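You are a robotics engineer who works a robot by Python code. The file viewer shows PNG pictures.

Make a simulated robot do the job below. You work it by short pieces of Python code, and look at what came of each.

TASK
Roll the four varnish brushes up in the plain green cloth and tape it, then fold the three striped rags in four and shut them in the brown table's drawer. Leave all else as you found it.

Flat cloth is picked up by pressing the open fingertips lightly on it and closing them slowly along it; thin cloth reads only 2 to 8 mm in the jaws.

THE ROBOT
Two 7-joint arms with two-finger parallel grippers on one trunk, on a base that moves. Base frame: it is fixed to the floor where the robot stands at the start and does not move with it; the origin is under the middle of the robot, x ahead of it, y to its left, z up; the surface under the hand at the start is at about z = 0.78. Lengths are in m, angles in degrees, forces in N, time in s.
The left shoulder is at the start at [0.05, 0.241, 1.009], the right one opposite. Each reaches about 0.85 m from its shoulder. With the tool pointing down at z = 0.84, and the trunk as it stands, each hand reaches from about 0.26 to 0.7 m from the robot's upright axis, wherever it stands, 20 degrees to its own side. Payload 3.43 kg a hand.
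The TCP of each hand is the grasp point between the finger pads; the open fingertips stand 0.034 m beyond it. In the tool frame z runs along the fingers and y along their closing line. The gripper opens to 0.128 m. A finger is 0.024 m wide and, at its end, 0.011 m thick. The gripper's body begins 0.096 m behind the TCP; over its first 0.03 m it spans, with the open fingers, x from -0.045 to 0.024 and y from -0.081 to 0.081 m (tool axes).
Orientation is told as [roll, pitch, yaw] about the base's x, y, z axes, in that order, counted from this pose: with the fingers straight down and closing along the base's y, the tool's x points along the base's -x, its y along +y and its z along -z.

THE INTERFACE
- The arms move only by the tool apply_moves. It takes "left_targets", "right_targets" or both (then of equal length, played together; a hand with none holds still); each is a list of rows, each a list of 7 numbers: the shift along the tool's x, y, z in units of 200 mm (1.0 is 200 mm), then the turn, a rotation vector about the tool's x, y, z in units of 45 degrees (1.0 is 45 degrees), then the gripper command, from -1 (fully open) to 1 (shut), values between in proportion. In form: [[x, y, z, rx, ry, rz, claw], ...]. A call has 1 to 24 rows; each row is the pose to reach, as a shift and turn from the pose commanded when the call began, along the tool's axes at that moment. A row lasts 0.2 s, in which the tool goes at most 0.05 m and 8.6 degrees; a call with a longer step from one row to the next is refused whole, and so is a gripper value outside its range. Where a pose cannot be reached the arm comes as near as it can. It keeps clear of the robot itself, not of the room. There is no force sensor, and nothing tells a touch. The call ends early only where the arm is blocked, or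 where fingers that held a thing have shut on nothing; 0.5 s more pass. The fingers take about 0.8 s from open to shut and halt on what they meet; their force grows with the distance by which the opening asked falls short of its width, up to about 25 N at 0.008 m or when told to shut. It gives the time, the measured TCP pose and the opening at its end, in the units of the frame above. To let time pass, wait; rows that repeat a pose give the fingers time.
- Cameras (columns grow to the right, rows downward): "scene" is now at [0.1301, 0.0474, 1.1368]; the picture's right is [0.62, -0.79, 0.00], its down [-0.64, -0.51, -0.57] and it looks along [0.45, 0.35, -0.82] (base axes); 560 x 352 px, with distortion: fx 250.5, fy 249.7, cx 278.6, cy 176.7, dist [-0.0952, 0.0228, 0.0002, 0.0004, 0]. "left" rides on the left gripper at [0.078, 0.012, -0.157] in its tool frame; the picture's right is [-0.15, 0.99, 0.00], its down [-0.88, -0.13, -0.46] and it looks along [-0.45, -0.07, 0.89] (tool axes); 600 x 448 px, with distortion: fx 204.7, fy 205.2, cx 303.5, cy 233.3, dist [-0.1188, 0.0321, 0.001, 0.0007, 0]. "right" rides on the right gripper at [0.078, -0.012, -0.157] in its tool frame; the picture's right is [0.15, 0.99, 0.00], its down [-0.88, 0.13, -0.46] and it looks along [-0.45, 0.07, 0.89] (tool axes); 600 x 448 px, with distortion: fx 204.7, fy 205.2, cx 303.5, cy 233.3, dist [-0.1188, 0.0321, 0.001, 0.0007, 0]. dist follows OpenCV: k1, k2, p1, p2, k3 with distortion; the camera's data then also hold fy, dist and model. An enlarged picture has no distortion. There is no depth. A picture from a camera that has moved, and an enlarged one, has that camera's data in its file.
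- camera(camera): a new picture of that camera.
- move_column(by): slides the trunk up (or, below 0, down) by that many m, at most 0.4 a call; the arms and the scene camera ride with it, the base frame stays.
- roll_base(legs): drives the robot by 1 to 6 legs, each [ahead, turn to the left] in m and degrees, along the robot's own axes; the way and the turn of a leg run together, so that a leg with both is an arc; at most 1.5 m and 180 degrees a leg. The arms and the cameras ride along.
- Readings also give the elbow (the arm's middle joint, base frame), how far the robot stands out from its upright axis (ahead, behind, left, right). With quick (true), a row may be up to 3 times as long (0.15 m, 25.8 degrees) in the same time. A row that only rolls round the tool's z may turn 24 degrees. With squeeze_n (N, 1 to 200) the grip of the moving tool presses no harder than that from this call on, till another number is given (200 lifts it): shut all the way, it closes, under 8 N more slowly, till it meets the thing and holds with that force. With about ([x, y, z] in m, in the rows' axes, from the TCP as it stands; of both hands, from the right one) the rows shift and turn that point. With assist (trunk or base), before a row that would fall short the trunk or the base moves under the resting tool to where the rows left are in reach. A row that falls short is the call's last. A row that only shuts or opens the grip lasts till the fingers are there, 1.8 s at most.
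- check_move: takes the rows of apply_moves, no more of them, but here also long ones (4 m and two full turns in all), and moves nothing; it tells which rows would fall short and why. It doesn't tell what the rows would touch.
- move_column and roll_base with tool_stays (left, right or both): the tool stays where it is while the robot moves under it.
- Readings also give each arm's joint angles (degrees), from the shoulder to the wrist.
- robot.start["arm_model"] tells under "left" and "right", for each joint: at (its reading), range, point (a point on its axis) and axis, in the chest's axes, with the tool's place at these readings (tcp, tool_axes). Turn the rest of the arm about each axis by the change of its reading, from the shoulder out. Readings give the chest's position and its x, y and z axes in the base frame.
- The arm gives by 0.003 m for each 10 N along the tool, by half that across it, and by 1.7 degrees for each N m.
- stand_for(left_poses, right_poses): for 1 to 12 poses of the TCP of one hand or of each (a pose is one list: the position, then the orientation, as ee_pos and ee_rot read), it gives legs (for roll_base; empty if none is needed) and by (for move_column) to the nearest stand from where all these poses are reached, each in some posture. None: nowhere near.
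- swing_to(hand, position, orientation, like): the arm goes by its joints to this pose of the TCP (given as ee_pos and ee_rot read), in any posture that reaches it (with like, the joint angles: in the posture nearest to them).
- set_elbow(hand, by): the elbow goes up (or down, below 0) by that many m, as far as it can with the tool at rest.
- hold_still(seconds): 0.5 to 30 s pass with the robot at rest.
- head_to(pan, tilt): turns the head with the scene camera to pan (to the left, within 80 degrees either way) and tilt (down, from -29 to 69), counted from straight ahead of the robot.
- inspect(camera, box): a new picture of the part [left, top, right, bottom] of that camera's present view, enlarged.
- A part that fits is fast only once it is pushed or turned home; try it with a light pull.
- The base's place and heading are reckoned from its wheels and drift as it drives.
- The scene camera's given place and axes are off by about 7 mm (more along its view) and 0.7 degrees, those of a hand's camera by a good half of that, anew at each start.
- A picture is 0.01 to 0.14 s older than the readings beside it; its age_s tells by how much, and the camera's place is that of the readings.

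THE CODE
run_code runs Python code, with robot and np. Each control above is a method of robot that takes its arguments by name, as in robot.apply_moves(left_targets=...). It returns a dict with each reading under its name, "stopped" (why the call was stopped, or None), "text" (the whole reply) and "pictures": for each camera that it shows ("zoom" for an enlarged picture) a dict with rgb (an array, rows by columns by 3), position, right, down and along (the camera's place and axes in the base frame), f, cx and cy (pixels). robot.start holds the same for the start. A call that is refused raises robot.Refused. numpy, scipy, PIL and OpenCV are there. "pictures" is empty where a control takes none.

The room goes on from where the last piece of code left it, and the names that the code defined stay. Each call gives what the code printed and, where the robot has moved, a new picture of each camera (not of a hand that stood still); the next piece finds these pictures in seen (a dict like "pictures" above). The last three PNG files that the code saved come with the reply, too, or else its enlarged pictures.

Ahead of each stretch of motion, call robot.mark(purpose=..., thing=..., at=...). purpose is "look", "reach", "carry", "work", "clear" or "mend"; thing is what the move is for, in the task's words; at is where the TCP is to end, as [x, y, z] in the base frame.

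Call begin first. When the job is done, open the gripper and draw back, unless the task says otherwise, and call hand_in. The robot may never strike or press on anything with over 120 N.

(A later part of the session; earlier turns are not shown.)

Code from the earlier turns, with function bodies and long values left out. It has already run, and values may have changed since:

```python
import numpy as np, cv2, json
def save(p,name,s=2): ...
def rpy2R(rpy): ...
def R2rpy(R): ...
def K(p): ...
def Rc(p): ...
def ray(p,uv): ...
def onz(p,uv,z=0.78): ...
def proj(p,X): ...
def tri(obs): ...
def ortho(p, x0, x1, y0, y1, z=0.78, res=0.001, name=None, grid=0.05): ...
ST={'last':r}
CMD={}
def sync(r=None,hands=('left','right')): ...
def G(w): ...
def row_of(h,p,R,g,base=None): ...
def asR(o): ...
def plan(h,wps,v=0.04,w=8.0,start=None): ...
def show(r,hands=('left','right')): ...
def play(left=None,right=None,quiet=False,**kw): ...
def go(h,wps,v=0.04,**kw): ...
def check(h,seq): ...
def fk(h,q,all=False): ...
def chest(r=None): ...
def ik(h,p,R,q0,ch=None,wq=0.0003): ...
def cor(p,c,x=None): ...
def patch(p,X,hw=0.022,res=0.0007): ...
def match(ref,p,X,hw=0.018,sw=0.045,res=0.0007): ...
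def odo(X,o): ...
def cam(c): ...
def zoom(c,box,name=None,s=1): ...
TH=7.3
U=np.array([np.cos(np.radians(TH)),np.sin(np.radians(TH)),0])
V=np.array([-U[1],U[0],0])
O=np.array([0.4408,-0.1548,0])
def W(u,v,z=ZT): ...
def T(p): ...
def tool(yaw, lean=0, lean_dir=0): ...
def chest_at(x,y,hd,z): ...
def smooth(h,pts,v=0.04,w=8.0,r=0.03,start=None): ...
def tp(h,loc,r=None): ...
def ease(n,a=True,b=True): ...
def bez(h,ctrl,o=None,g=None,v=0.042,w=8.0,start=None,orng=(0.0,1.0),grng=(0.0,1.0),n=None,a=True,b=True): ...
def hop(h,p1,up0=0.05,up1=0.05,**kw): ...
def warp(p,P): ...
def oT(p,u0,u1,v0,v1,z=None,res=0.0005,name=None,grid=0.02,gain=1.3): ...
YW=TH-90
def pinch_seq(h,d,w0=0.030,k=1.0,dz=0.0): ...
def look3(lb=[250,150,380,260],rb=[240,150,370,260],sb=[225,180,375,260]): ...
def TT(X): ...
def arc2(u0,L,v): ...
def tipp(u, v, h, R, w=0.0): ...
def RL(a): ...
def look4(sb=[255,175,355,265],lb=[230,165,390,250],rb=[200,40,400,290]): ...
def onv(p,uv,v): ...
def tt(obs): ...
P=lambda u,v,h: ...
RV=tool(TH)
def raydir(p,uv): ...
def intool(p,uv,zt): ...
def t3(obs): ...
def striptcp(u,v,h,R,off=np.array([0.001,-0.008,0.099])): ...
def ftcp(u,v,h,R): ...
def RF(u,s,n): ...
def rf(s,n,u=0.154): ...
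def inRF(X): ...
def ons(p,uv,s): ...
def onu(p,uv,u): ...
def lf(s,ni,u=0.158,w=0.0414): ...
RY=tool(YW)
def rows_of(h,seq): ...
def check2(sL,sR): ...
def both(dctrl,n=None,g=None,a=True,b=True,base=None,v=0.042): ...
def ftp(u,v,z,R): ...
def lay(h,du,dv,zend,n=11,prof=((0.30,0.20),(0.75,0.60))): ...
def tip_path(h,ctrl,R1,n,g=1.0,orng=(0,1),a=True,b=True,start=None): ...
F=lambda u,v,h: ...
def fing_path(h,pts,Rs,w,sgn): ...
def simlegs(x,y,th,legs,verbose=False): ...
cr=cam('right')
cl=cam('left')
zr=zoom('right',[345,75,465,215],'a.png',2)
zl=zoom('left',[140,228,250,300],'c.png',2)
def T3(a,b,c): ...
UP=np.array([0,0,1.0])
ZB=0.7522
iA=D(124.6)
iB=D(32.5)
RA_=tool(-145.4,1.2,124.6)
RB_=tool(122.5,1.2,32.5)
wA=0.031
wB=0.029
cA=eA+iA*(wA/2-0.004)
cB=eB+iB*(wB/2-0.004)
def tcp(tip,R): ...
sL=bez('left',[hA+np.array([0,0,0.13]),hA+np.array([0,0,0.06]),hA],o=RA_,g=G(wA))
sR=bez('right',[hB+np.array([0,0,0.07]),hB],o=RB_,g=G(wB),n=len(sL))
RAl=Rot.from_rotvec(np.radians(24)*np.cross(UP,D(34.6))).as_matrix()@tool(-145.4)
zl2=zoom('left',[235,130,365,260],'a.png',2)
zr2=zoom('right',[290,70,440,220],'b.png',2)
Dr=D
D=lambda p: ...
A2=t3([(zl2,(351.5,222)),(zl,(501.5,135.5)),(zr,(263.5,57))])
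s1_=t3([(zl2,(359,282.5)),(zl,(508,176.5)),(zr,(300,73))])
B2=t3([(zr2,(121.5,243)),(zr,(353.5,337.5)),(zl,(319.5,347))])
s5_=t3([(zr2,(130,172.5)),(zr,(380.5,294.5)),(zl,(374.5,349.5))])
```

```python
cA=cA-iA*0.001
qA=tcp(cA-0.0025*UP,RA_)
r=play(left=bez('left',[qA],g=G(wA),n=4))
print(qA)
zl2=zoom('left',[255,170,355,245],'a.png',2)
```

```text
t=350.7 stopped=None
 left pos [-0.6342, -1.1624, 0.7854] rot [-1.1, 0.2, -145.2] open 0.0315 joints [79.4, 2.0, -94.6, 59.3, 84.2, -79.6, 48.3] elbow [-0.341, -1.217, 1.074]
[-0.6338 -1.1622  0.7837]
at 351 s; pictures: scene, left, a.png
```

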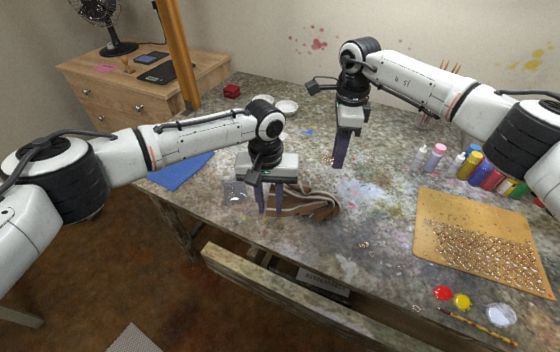

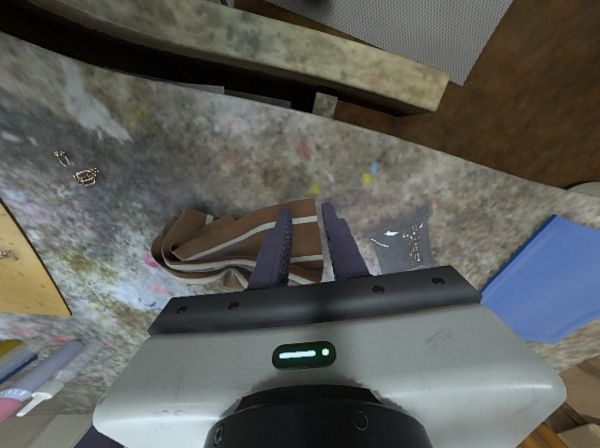

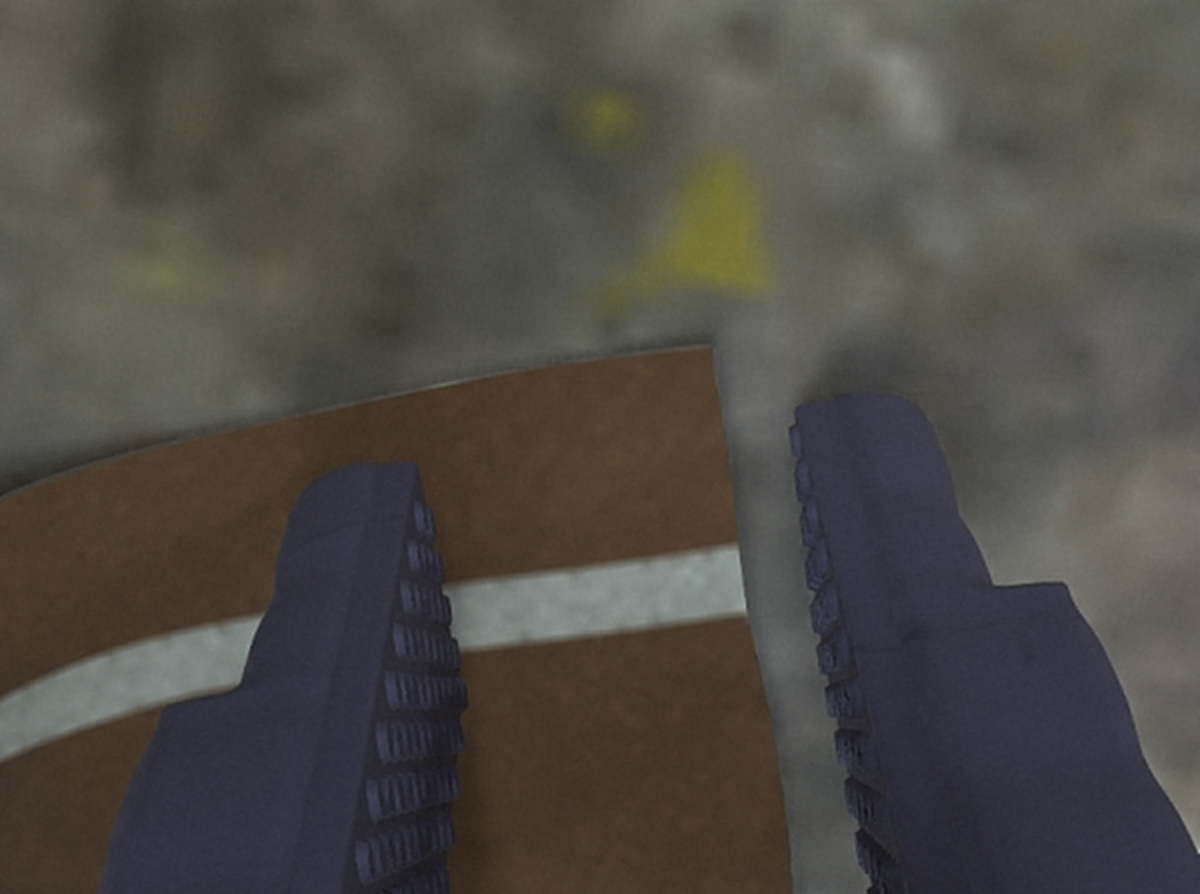

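```python
robot.mark(purpose='reach',thing='brown striped rag',at=[float(x) for x in qA+iA*wA/2])
CMD['left'][0]=qA.copy()
sq=[(p-np.array([0,0,0.0006]),R,g) for p,R,g in pinch_seq('left',iA,wA,k=0.9)]
r=play(left=sq)
zl2=zoom('left',[240,150,370,250],'a.png',2)
zr2=zoom('right',[180,10,350,210],'b.png',2)
```

```text
t=352.4 stopped=None
 left pos [-0.6408, -1.1527, 0.7856] rot [-1.0, 0.0, -145.3] open 0.0025 joints [79.2, 0.1, -94.5, 58.1, 83.8, -79.7, 48.8] elbow [-0.347, -1.21, 1.073]
at 352 s; pictures: scene, left, a.png, b.png
```

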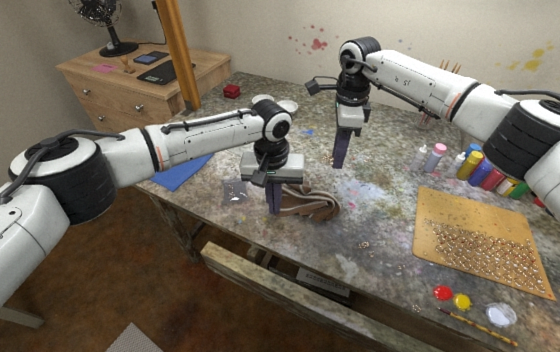

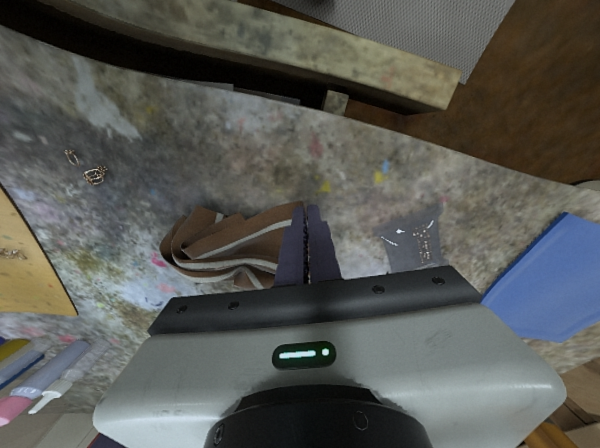

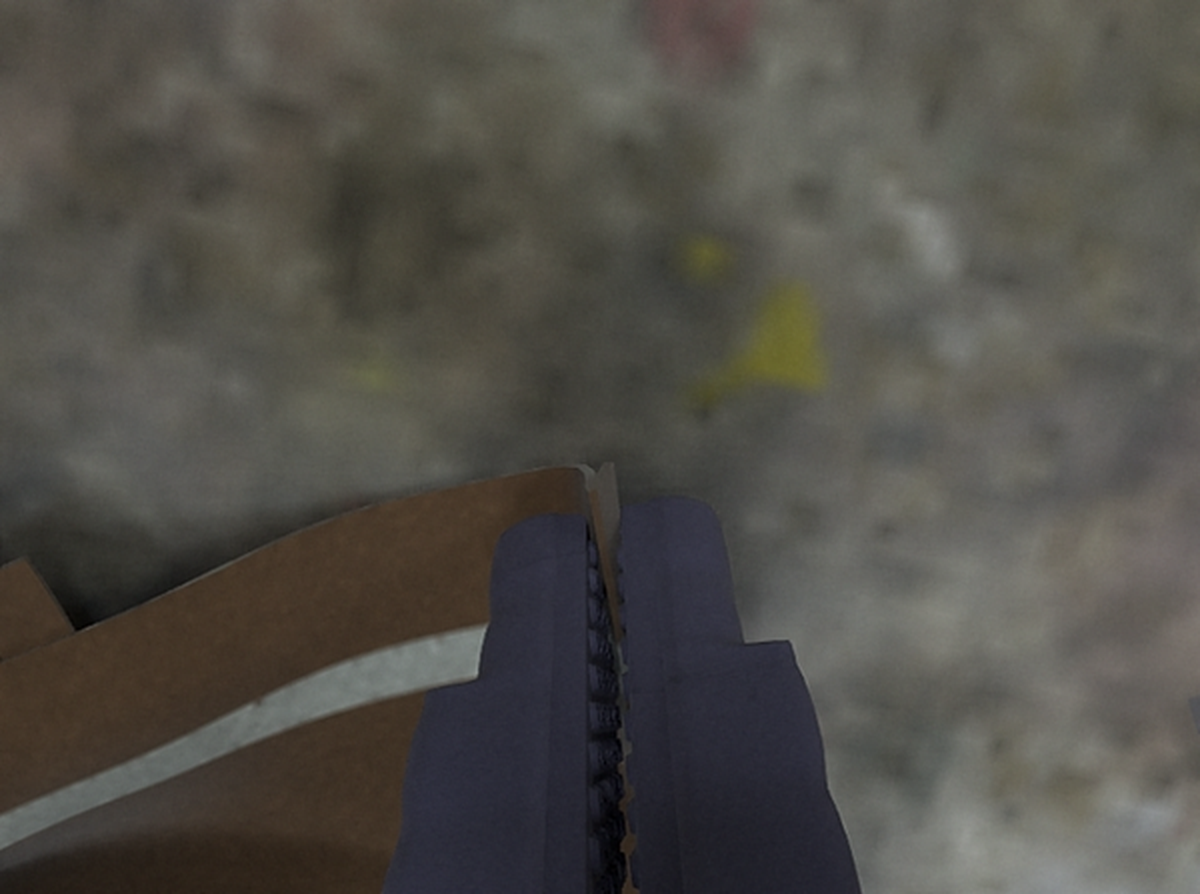

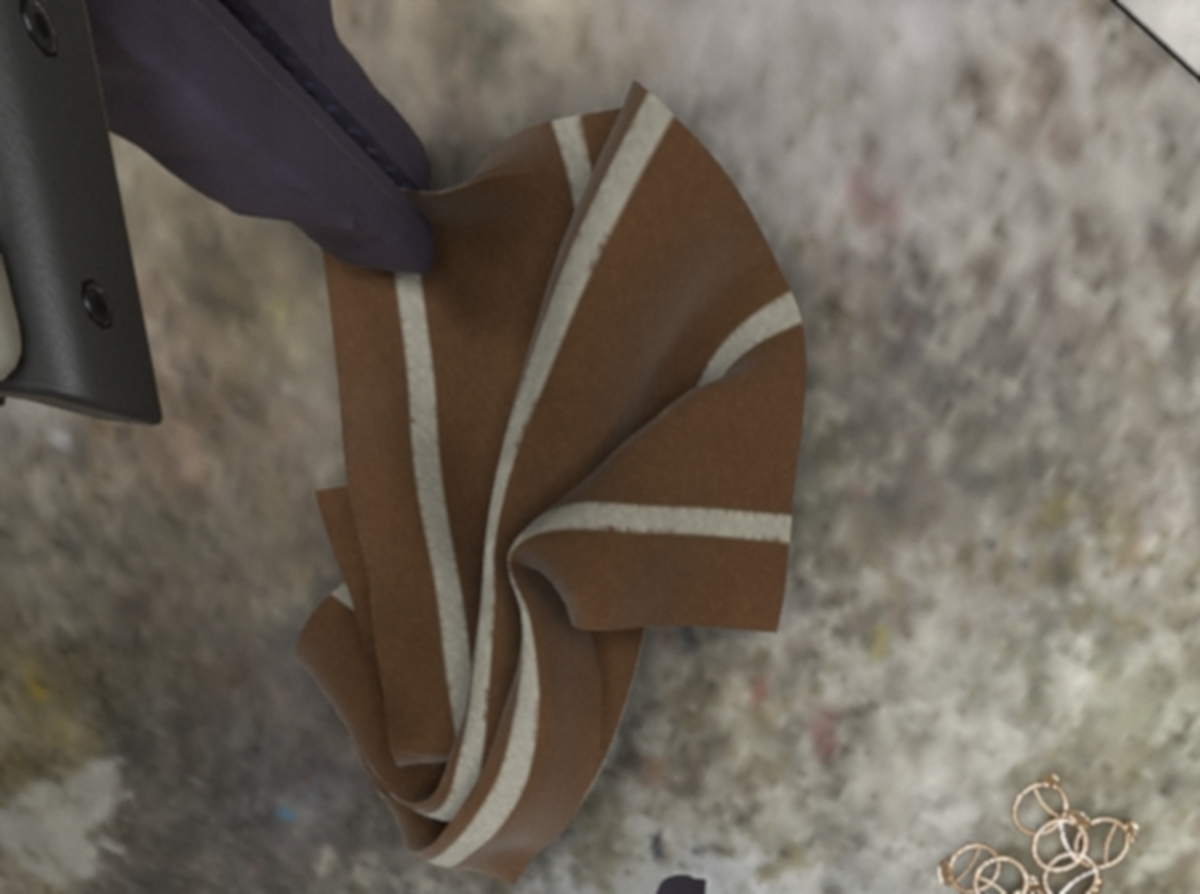

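```python
print(onz(zr2,(389,315.5),0.755))
tipA=CMD['left'][0]+0.034*CMD['left'][1][:,2]; tipA[2]=ZB+0.010
sL=tip_path('left',[tipA],RAl,5,orng=(0.15,1.0))
qB=tcp(cB-0.003*UP,RB_)
sR=bez('right',[qB+0.075*UP,qB+0.04*UP,qB],g=G(wB),n=9)
sR=[tuple(CMD['right'])]*2+sR; sL=sL+[sL[-1]]*(len(sR)-len(sL))
check2(sL,sR)
robot.mark(purpose='reach',thing='brown striped rag',at=[float(x) for x in qB])
r=play(left=sL,right=sR); print(qB)
zr2=zoom('right',[250,160,360,245],'b.png',2)
```

```text
[-0.7776 -1.1418  0.755 ]
every row is in reach
t=355.0 stopped=None
 left pos [-0.6298, -1.1433, 0.794] rot [-0.1, -23.9, -145.6] open 0.0025 joints [81.8, 10.4, -102.9, 90.4, 57.4, -69.7, 79.0] elbow [-0.308, -1.25, 1.086]
 right pos [-0.7599, -1.1528, 0.7854] rot [-1.4, 0.1, 122.6] open 0.0301 joints [76.9, 5.9, -84.7, 38.2, -100.1, 83.2, -45.6] elbow [-0.68, -0.871, 1.065]
[-0.7598 -1.1525  0.7832]
at 355 s; pictures: scene, right, left, b.png
```

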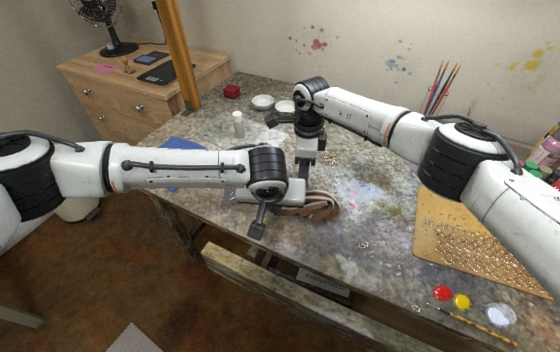

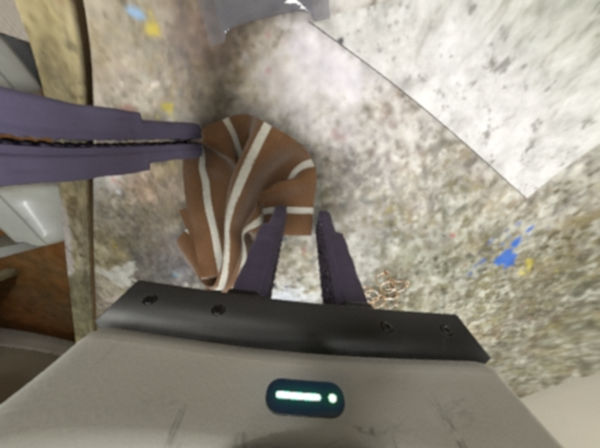

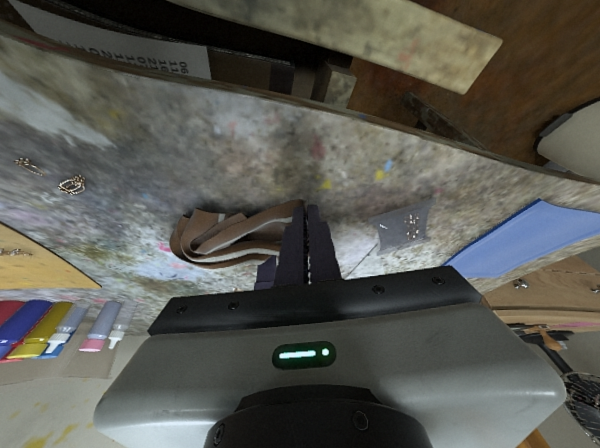

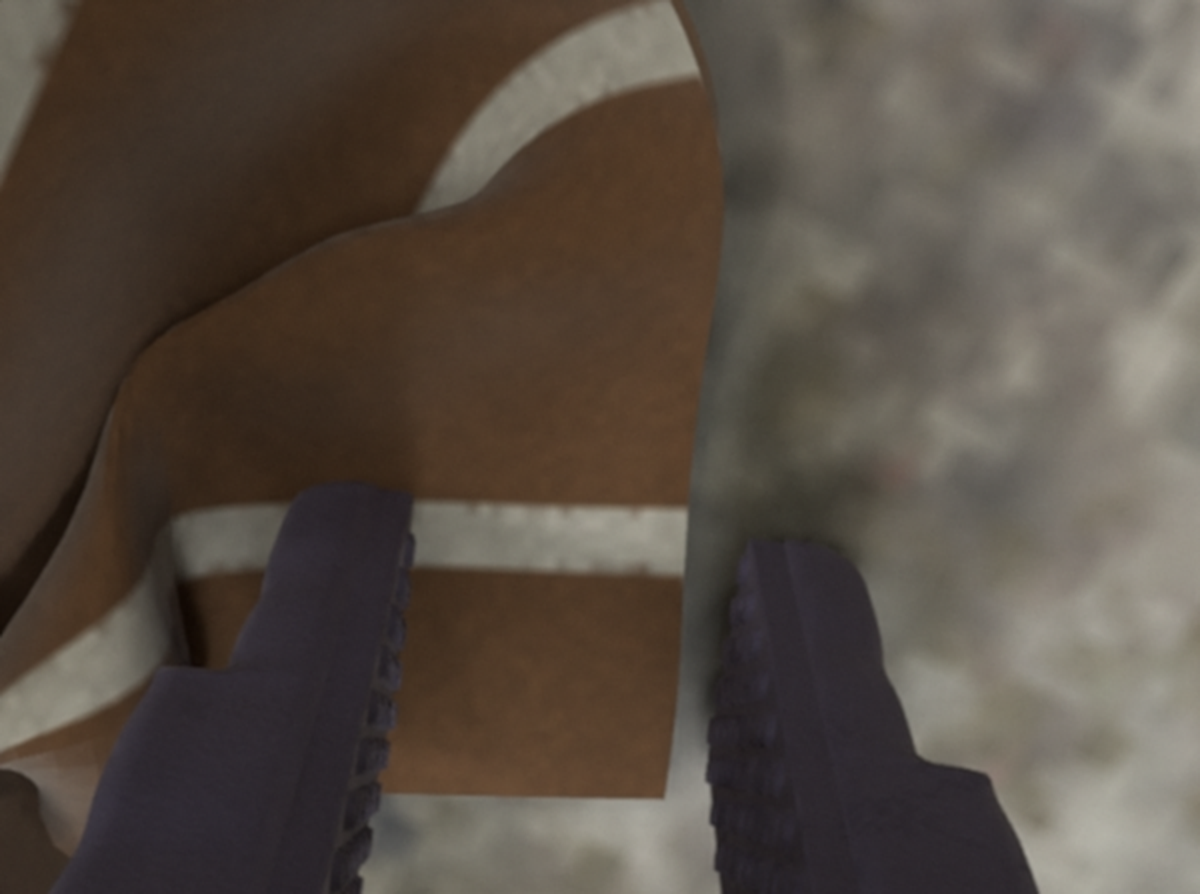

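```python
r=play(right=pinch_seq('right',iB,wB,k=0.9))
zr2=zoom('right',[220,110,370,260],'b.png',2)
```

```text
t=356.5 stopped=None
 right pos [-0.7512, -1.1477, 0.7859] rot [-0.9, 0.2, 122.6] open 0.0028 joints [76.6, 8.7, -85.0, 45.1, -100.7, 83.2, -41.5] elbow [-0.69, -0.859, 1.064]
at 357 s; pictures: scene, right, b.png
```

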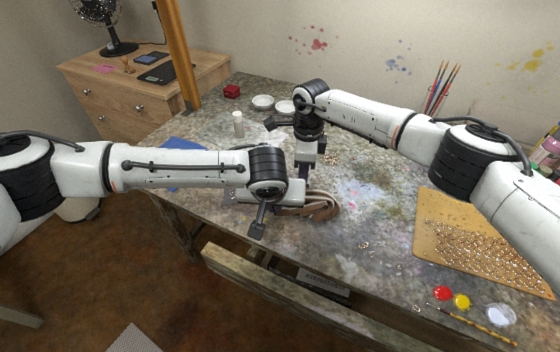

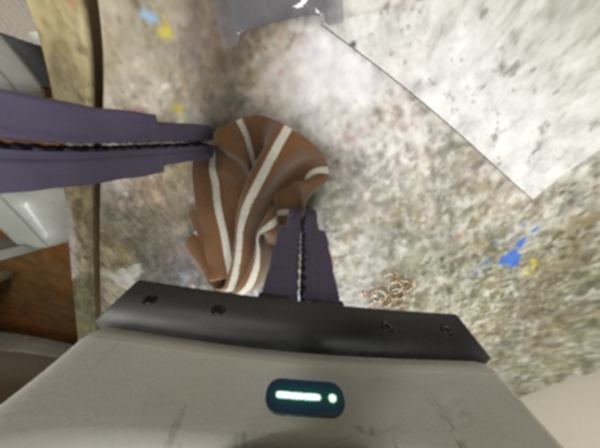

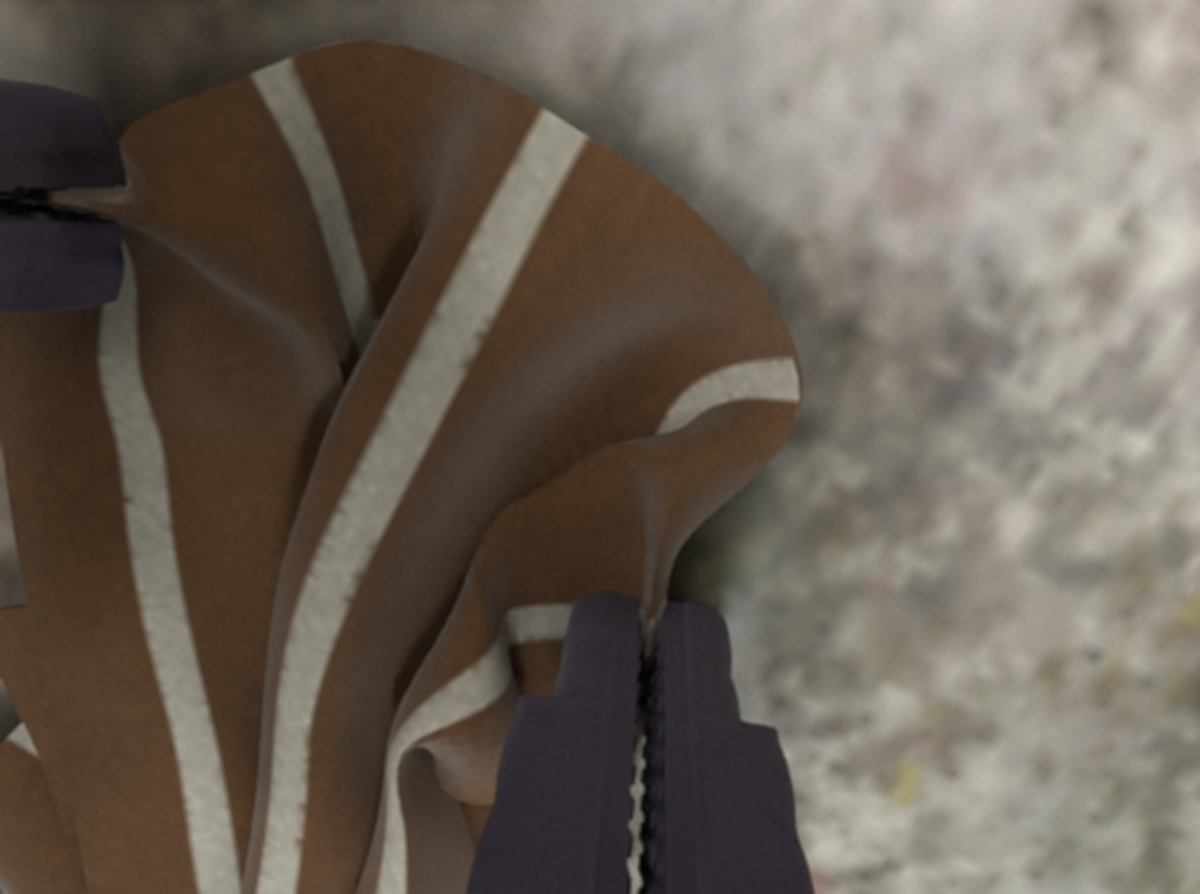

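```python
bx,by,bth=ST['last']['robot x, y, heading']
def RW(x,y,z): 
    bx,by,bth=ST['last']['robot x, y, heading']
    return np.array([bx,by,0])+x*Dr(bth)+y*Dr(bth+90)+z*UP
RH=tool(bth-90,22,bth)
tl=CMD['left'][0]+0.034*CMD['left'][1][:,2]; tr=CMD['right'][0]+0.034*CMD['right'][1][:,2]
eL=RW(0.50,-0.02+0.103,1.045); eR=RW(0.50,-0.02-0.103,1.045)
sL=tip_path('left',[tl+0.07*UP,RW(0.52,-0.065+0.105,0.93),eL],RH,17,orng=(0.12,0.95))
sR=tip_path('right',[tr+0.07*UP,RW(0.53,-0.065-0.105,0.93),eR],RH,17,orng=(0.3,1.0))
print([int(1e3*np.linalg.norm(a[0]+0.034*a[1][:,2]-b[0]-0.034*b[1][:,2])) for a,b in zip(sL,sR)])
check2(sL,sR)
```

```text
[109, 111, 115, 121, 128, 137, 146, 156, 166, 175, 184, 192, 198, 202, 205, 206, 205]
every row is in reach
at 357 s; pictures: scene
```

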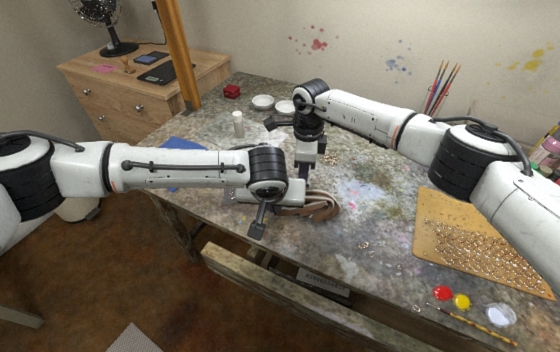

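```python
from scipy.spatial import cKDTree
def bodypts(side):
    g=np.array([[x,y,z] for x in np.linspace(-0.047,0.027,6) for y in np.linspace(-0.085,0.085,12) for z in np.linspace(-0.16,-0.096,5)])
    c=np.array([0.078,0.012 if side=='left' else -0.012,-0.165])
    s=np.array([[a,b,d] for a in (-1,0,1) for b in (-1,0,1) for d in (-1,0,1)])*0.02+c
    w=np.array([[0.045*np.cos(t),0.045*np.sin(t),z] for t in np.linspace(0,6.28,12) for z in (-0.18,-0.21,-0.25,-0.28)])
    f=np.array([[x,y,z] for x in (-0.012,0.012) for y in (-0.015,0.015) for z in np.linspace(-0.096,0.034,8)])
    return np.vstack([g,s,w,f])
BP={h:bodypts(h) for h in ('left','right')}
def gap(a,b):
    return cKDTree(a[0]+BP['left']@a[1].T).query(b[0]+BP['right']@b[1].T)[0].min()
print(int(1e3*gap(CMD['left'],CMD['right'])),[int(1e3*gap(a,b)) for a,b in zip(sL,sR)])
```

```text
14 [13, 11, 14, 15, 19, 21, 25, 31, 41, 40, 42, 46, 50, 54, 58, 60, 61]
at 357 s; pictures: none, as the robot has not moved
```

```python
sL=tip_path('left',[tl+0.07*UP+0.02*Dr(-10),RW(0.52,-0.065+0.105,0.93),eL],RH,19,orng=(0.2,1.0))
sR=tip_path('right',[tr+0.07*UP,RW(0.53,-0.065-0.105,0.93),eR],RH,19,orng=(0.3,1.0))
print([int(1e3*gap(a,b)) for a,b in zip(sL,sR)])
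robot.mark(purpose='carry',thing='brown striped rag',at=[float(x) for x in sL[-1][0]])
r=play(left=sL,right=sR)
zs=zoom('scene',[170,30,390,270],'a.png',2)
```

```text
[15, 15, 15, 15, 17, 21, 21, 24, 31, 41, 44, 44, 45, 48, 51, 54, 57, 60, 61]
t=360.9 stopped=None
 left pos [-0.5372, -1.2051, 1.0766] rot [22.2, 0.0, 134.6] open 0.0025 joints [114.2, 28.0, -89.0, 102.4, 92.1, -91.4, -15.6] elbow [-0.211, -1.282, 1.249]
 right pos [-0.6816, -1.0592, 1.0768] rot [22.0, 0.0, 134.7] open 0.0028 joints [104.3, 32.9, -77.0, 105.1, -94.0, 100.2, -18.9] elbow [-0.749, -0.742, 1.205]
at 362 s; pictures: scene, right, left, a.png
```

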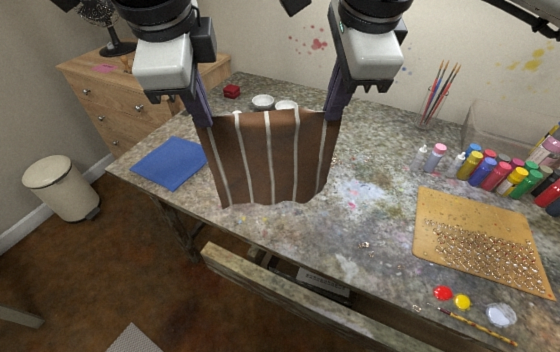

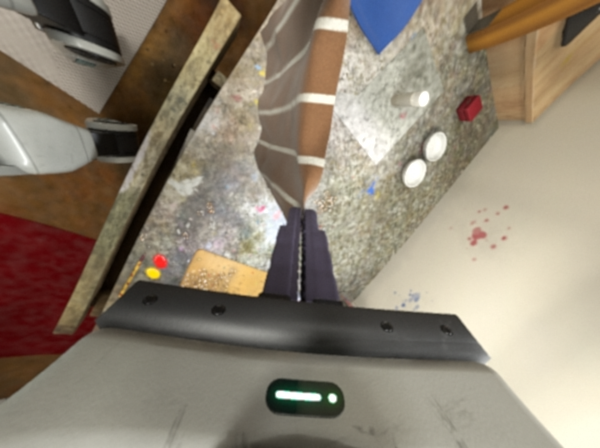

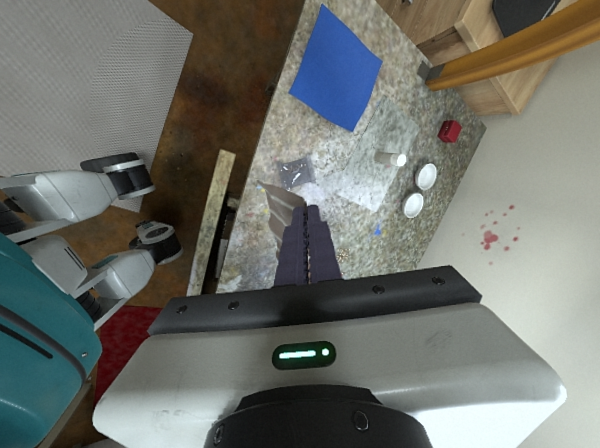

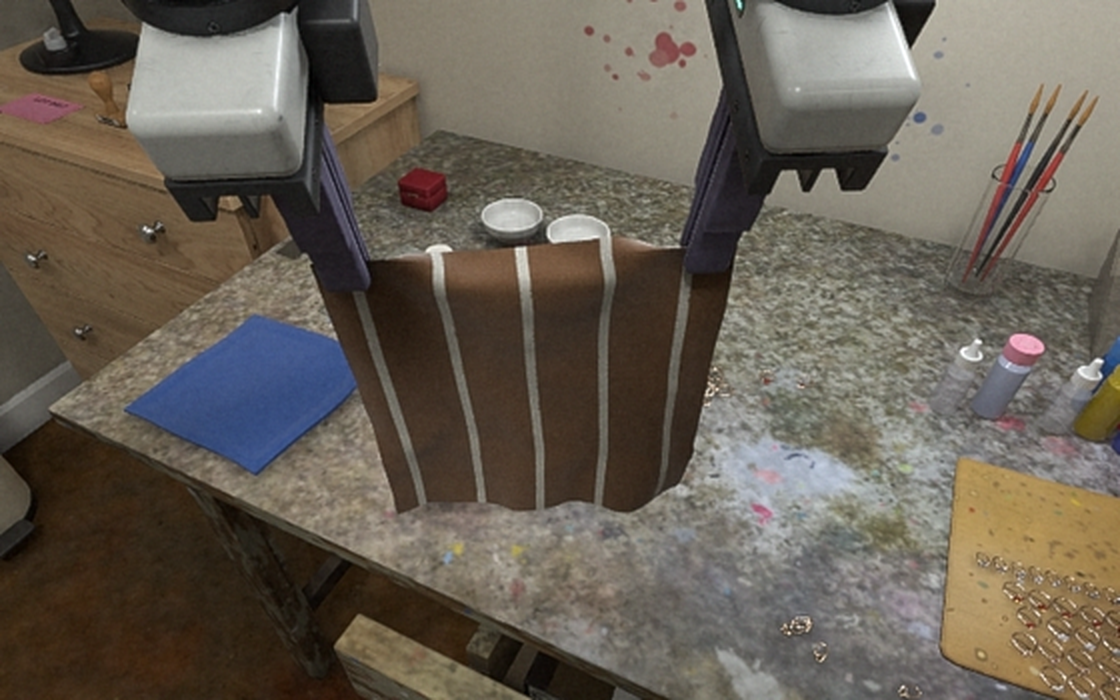

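```python
legs=[[-0.30,-125],[0.80,0]]
P_=simlegs(bx,by,bth,legs); print(np.round(P_[[9,19,39]],3))
robot.mark(purpose='carry',thing='brown striped rag',at=[float(x) for x in W(0.25,0.585,0.83)])
r=robot.roll_base(legs=legs); ST['last']=r; sync(r)
CMD['left'][2]=1.0; CMD['right'][2]=1.0
print(r['stopped'],r.get('cut short'),r['robot x, y, heading'],r['left_opening'],r['right_opening'])
s4=cam('scene'); save(s4,'a.png',2)
```

```text
[[  -0.11    -0.771 -197.8  ]
 [  -0.017   -0.879 -260.3  ]
 [  -0.152   -0.09  -260.3  ]]
None leg 1 [-0.2118, -0.1018, 104.0] 0.0023 0.0025
at 373 s; pictures: scene, right, left, a.png
```

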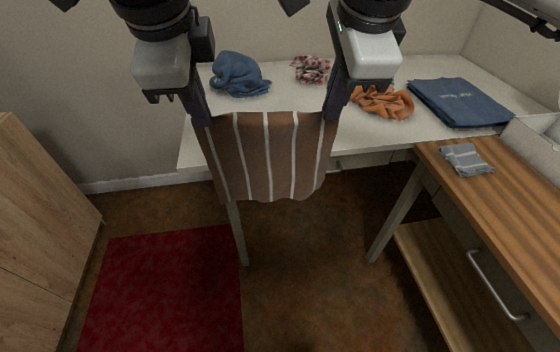

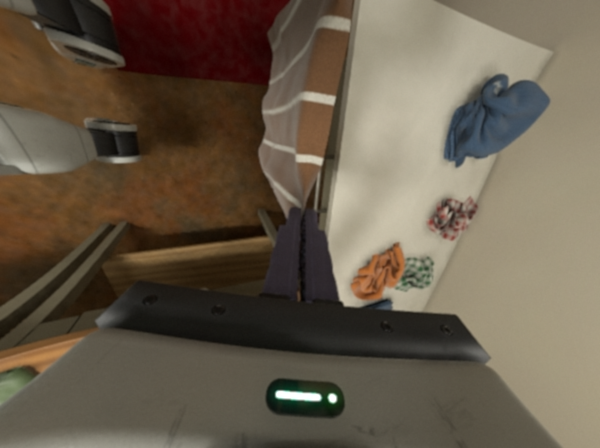

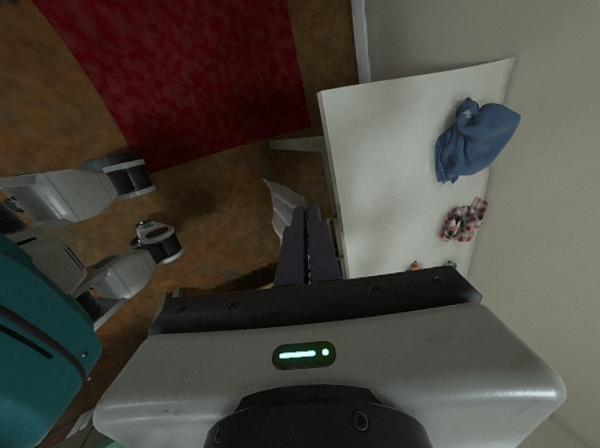

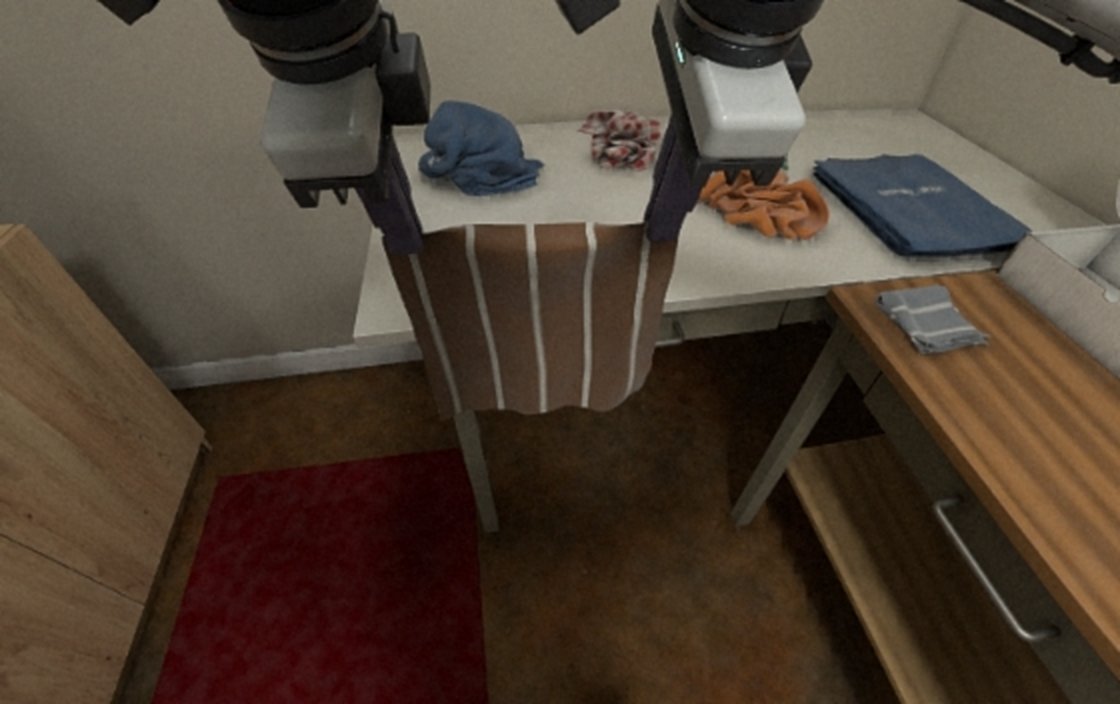

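```python
zA=zoom('scene',[395,125,505,195],'a.png',2)
zH=zoom('scene',[440,215,560,345],'b.png',2)
print(np.round(T(onz(s4,(415,143.5),0.781)),4),np.round(T(onz(s4,(559,303),0.781)),4),np.round(T(onz(s4,(489,220.5),0.781)),4))
oT(s4,-0.1,0.35,0.25,0.95,z=0.781,res=0.0008,name='c.png',grid=0.05)
```

```text
[-0.237   0.9036  0.781 ] [-0.1082  0.4227  0.781 ] [-0.1478  0.6141  0.781 ]
at 375 s; pictures: a.png, b.png, c.png
```

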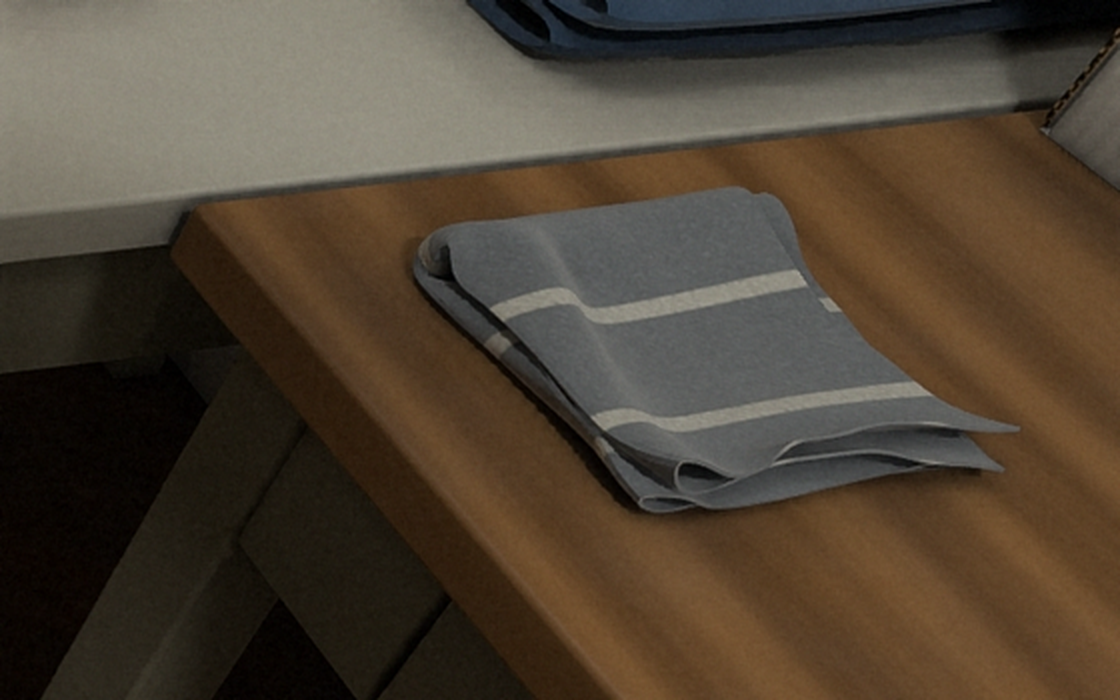

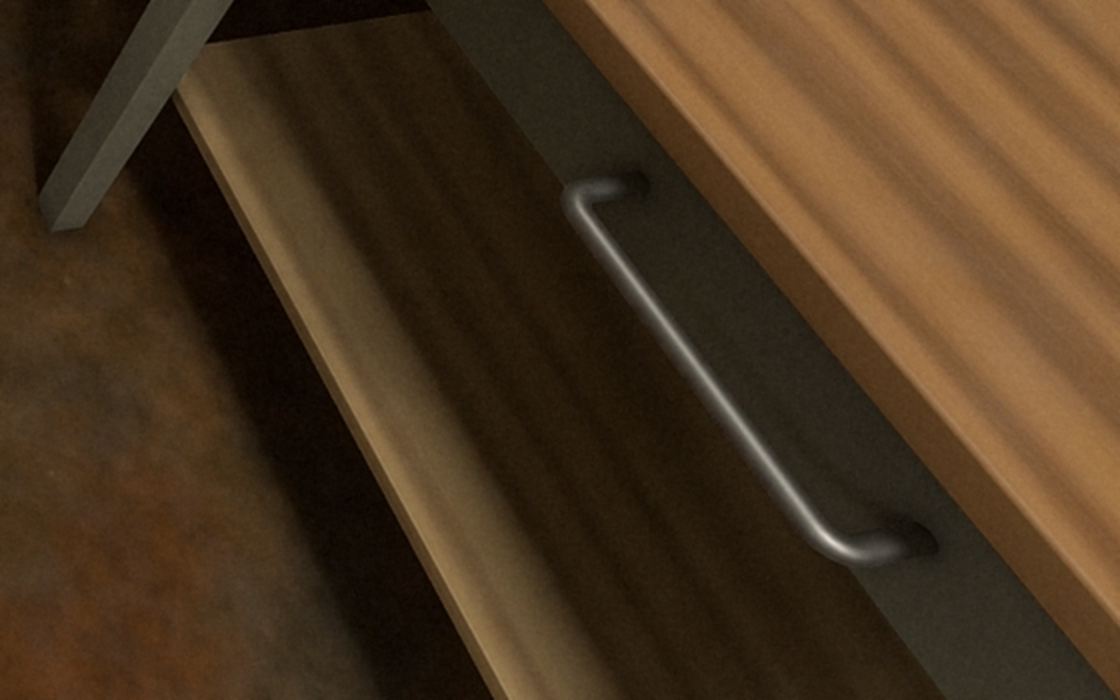

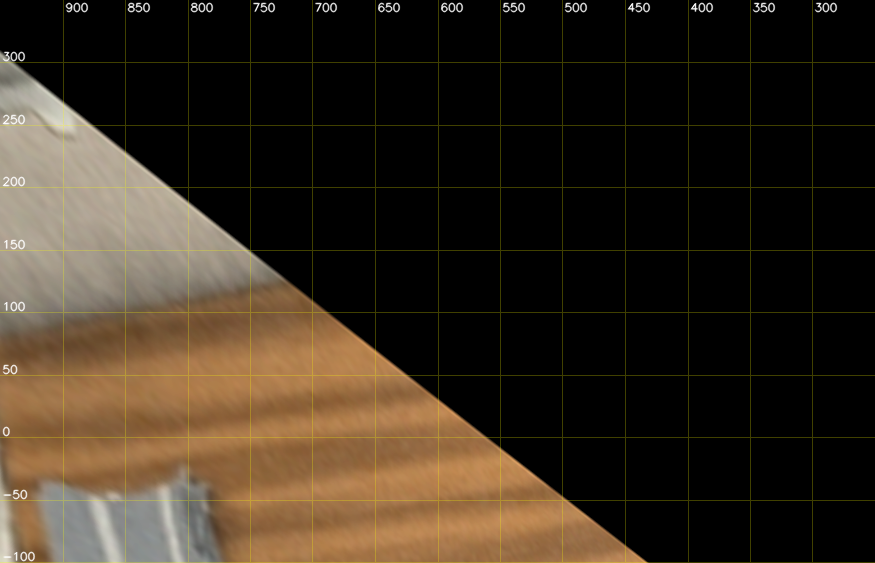

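```python
def set_table(O_,TH_):
    global O,TH,U,V,YW,RY,RV
    TH=float(TH_); U=Dr(TH); V=Dr(TH+90)
    O=np.array(O,float)*0; O[:2]=np.array(O_)[:2]
    YW=TH-90; RY=tool(YW); RV=tool(TH)
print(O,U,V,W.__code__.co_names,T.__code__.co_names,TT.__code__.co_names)
E=np.array([onz(p,(a/2,b/2),0.781) for p,(a,b) in [(zA,(196,212)),(zA,(400,452)),(zA,(608,698)),(zH,(590,2)),(zH,(850,300)),(zH,(1118,610))]])
c0=E.mean(0); dv=np.linalg.svd(E[:,:2]-c0[:2])[2][0]; dv=dv if dv[1]>0 else -dv
th=np.degrees(np.arctan2(dv[1],dv[0]))-90
print(np.round(E,3),th, np.round((E-c0)@Dr(th),4))
cornerL=onz(zA,(193/2,208/2),0.781)
print(cornerL, onz(zA,(1048/2,110/2),0.781))
```

```text
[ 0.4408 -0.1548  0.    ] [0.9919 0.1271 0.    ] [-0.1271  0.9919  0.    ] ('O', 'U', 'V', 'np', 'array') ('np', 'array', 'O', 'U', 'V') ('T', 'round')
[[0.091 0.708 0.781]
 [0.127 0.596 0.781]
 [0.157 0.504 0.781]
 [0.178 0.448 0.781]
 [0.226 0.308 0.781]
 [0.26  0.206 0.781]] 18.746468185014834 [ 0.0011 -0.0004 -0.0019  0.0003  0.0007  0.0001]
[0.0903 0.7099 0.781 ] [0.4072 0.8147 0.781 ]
at 375 s; pictures: none, as the robot has not moved
```

```python
set_table(cornerL-0.842*Dr(18.5+90),18.5)
bx,by,bth=ST['last']['robot x, y, heading']
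print(O,T(np.array([bx,by,0])),bth-TH)
from scipy.optimize import least_squares
def solve(target_uv,target_th,x0,form):
    tg=W(target_uv[0],target_uv[1],0)
    def res(x):
        P_=simlegs(bx,by,bth,form(x)); return [P_[-1][0]-tg[0],P_[-1][1]-tg[1],(P_[-1][2]-target_th)/100]
    return form(least_squares(res,x0).x)
legs=solve((-0.33,0.495),TH,[0.1,0.4,-85],lambda x:[[x[0],0],[x[1],x[2]]]); print(legs)
P_=simlegs(bx,by,bth,legs)
for p in P_[19::3]:
    c_=np.array([p[0],p[1],0]); print(np.round(T(c_)[:2],3),round(p[2]-TH),np.round(T(c_+0.5*Dr(p[2])+0.11*Dr(p[2]+90))[:2],3))
def onu_T(p,uv,u):
    c=np.array(p['position']); d=raydir(p,uv); t=(u-T(c)[0])/(d@U); return T(c+t*d)
print('post far',[np.round(onu_T(zH,(640/2,183/2),u),3) for u in (0.02,0.03,0.04)])
print('post near',[np.round(onu_T(zH,(922/2,538/2),u),3) for u in (0.02,0.03,0.04)])
print('bar',[np.round(onu_T(zH,(700/2,377/2),u),3) for u in (-0.02,-0.01,0.0)])
print('top lower edge',onu_T(zH,(800/2,305/2),0.0),'front bottom',[np.round(onu_T(zH,(500/2,100/2),u),3) for u in (0.02,0.03,0.04)])
```

```text
[ 0.3575 -0.0886  0.    ] [-0.5441  0.1681  0.    ] 85.5
[[np.float64(0.13953555046777508), 0], [np.float64(0.30401132300004696), np.float64(-85.49999999999993)]]
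[-0.533  0.307] 86 [-0.604  0.814]
[-0.525  0.352] 73 [-0.481  0.862]
[-0.506  0.394] 60 [-0.35   0.881]
[-0.479  0.43 ] 47 [-0.219  0.871]
[-0.445  0.46 ] 34 [-0.093  0.832]
[-0.404  0.481] 21 [0.021 0.766]
[-0.36   0.493] 9 [0.118 0.676]
post far [array([0.02 , 0.499, 0.714]), array([0.03 , 0.502, 0.703]), array([0.04 , 0.506, 0.693])]
post near [array([0.02 , 0.343, 0.713]), array([0.03 , 0.343, 0.702]), array([0.04 , 0.344, 0.692])]
bar [array([-0.02 ,  0.414,  0.712]), array([-0.01 ,  0.415,  0.7  ]), array([-0.   ,  0.417,  0.689])]
top lower edge [-0.      0.4238  0.7609] front bottom [array([0.02 , 0.57 , 0.672]), array([0.03 , 0.574, 0.66 ]), array([0.04 , 0.579, 0.649])]
at 375 s; pictures: none, as the robot has not moved
```

```python
zs=zoom('scene',[190,150,350,220],'a.png',2)
zr=zoom('right',[235,0,335,200],'b.png',2)
zl=zoom('left',[245,165,325,260],'c.png',2)
```

```text
at 375 s; pictures: a.png, b.png, c.png
```

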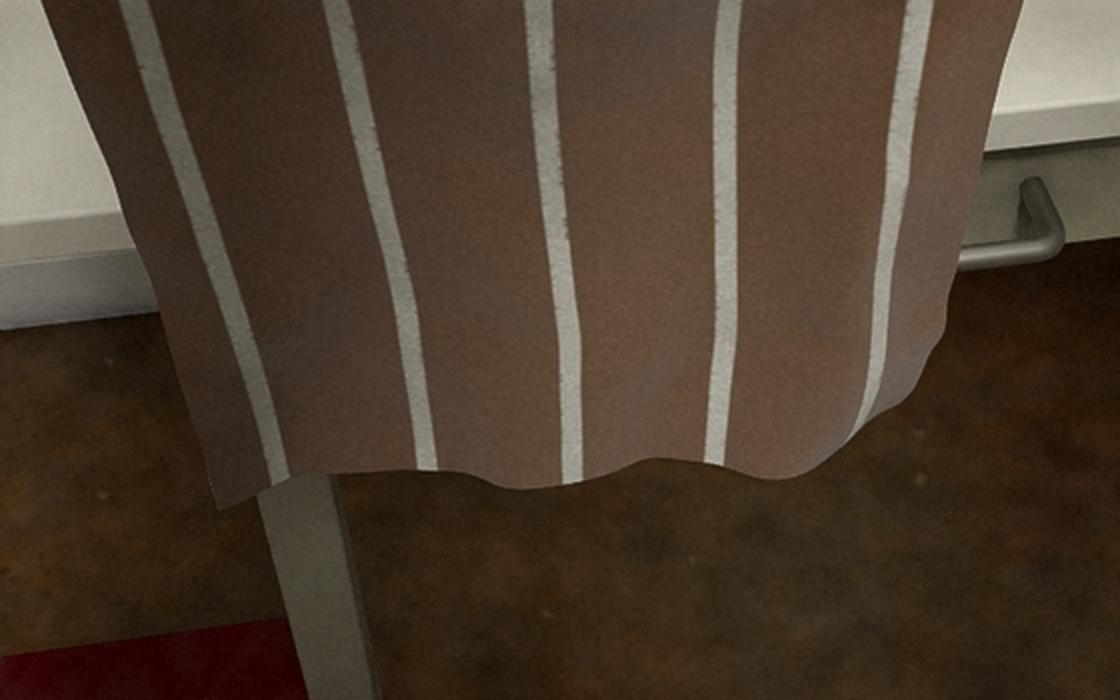

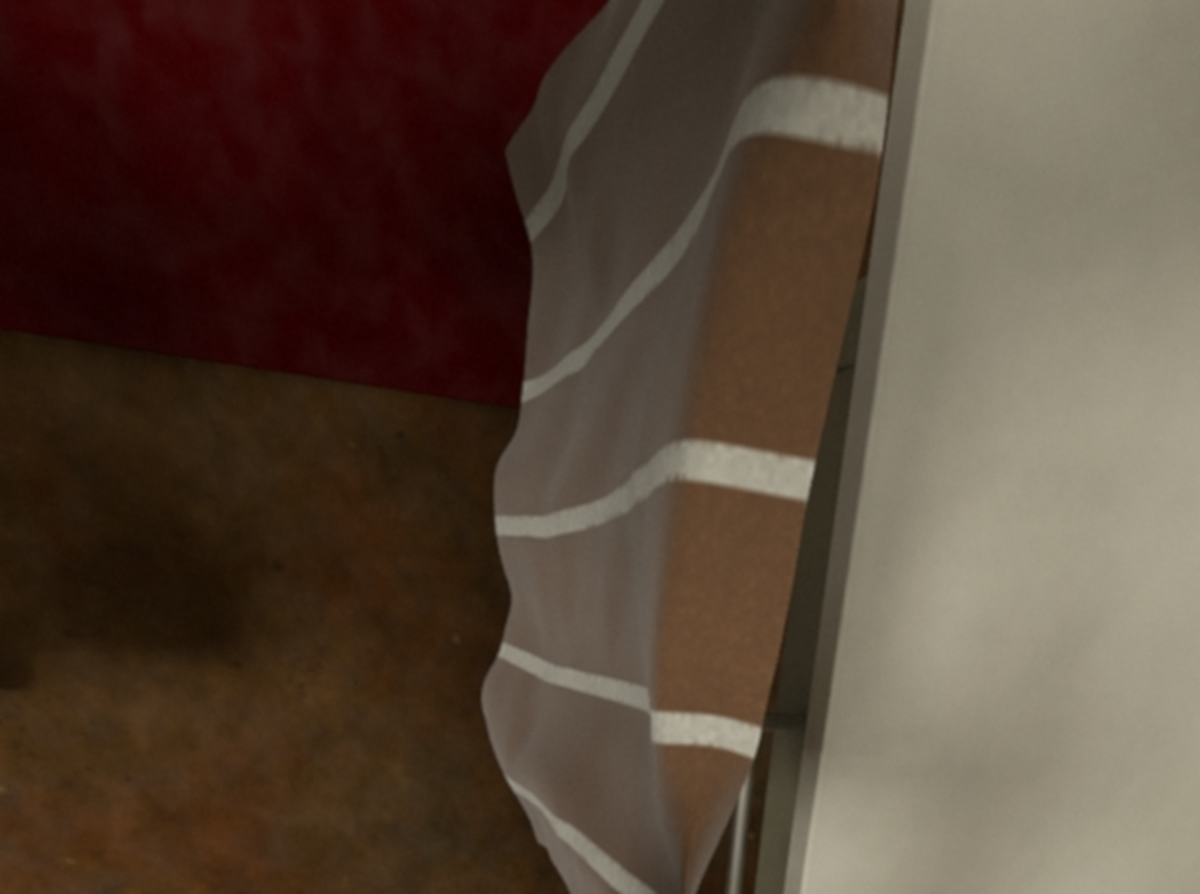

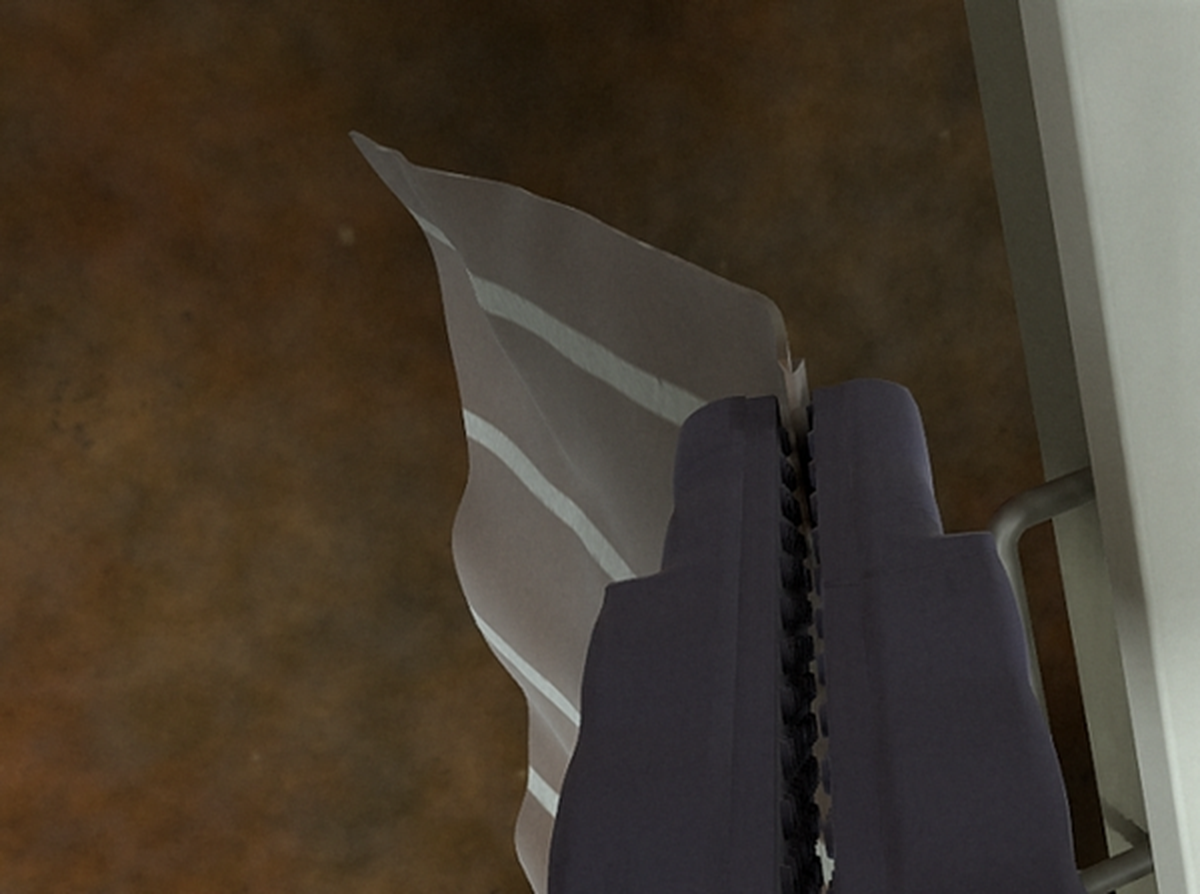

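```python
def inR(X):
    bx,by,bth=ST['last']['robot x, y, heading']; d=X-np.array([bx,by,0]); return np.round([d@Dr(bth),d@Dr(bth+90),X[2]],3)
for a,b in [((218,510),(505,150)),((281,480),(528,230)),((428,470),(521,393)),((572,482),(495,525)),((715,464),(501,650)),((850,438),(507,780))]:
    print(inR(t3([(zs,(a[0]/2,a[1]/2)),(zr,(b[0]/2,b[1]/2))])))
```

```text
[0.488 0.095 0.824]
[0.497 0.076 0.826]
[0.497 0.028 0.825]
[ 0.488 -0.018  0.824]
[ 0.493 -0.065  0.822]
[ 0.497 -0.116  0.826]
at 375 s; pictures: none, as the robot has not moved
```

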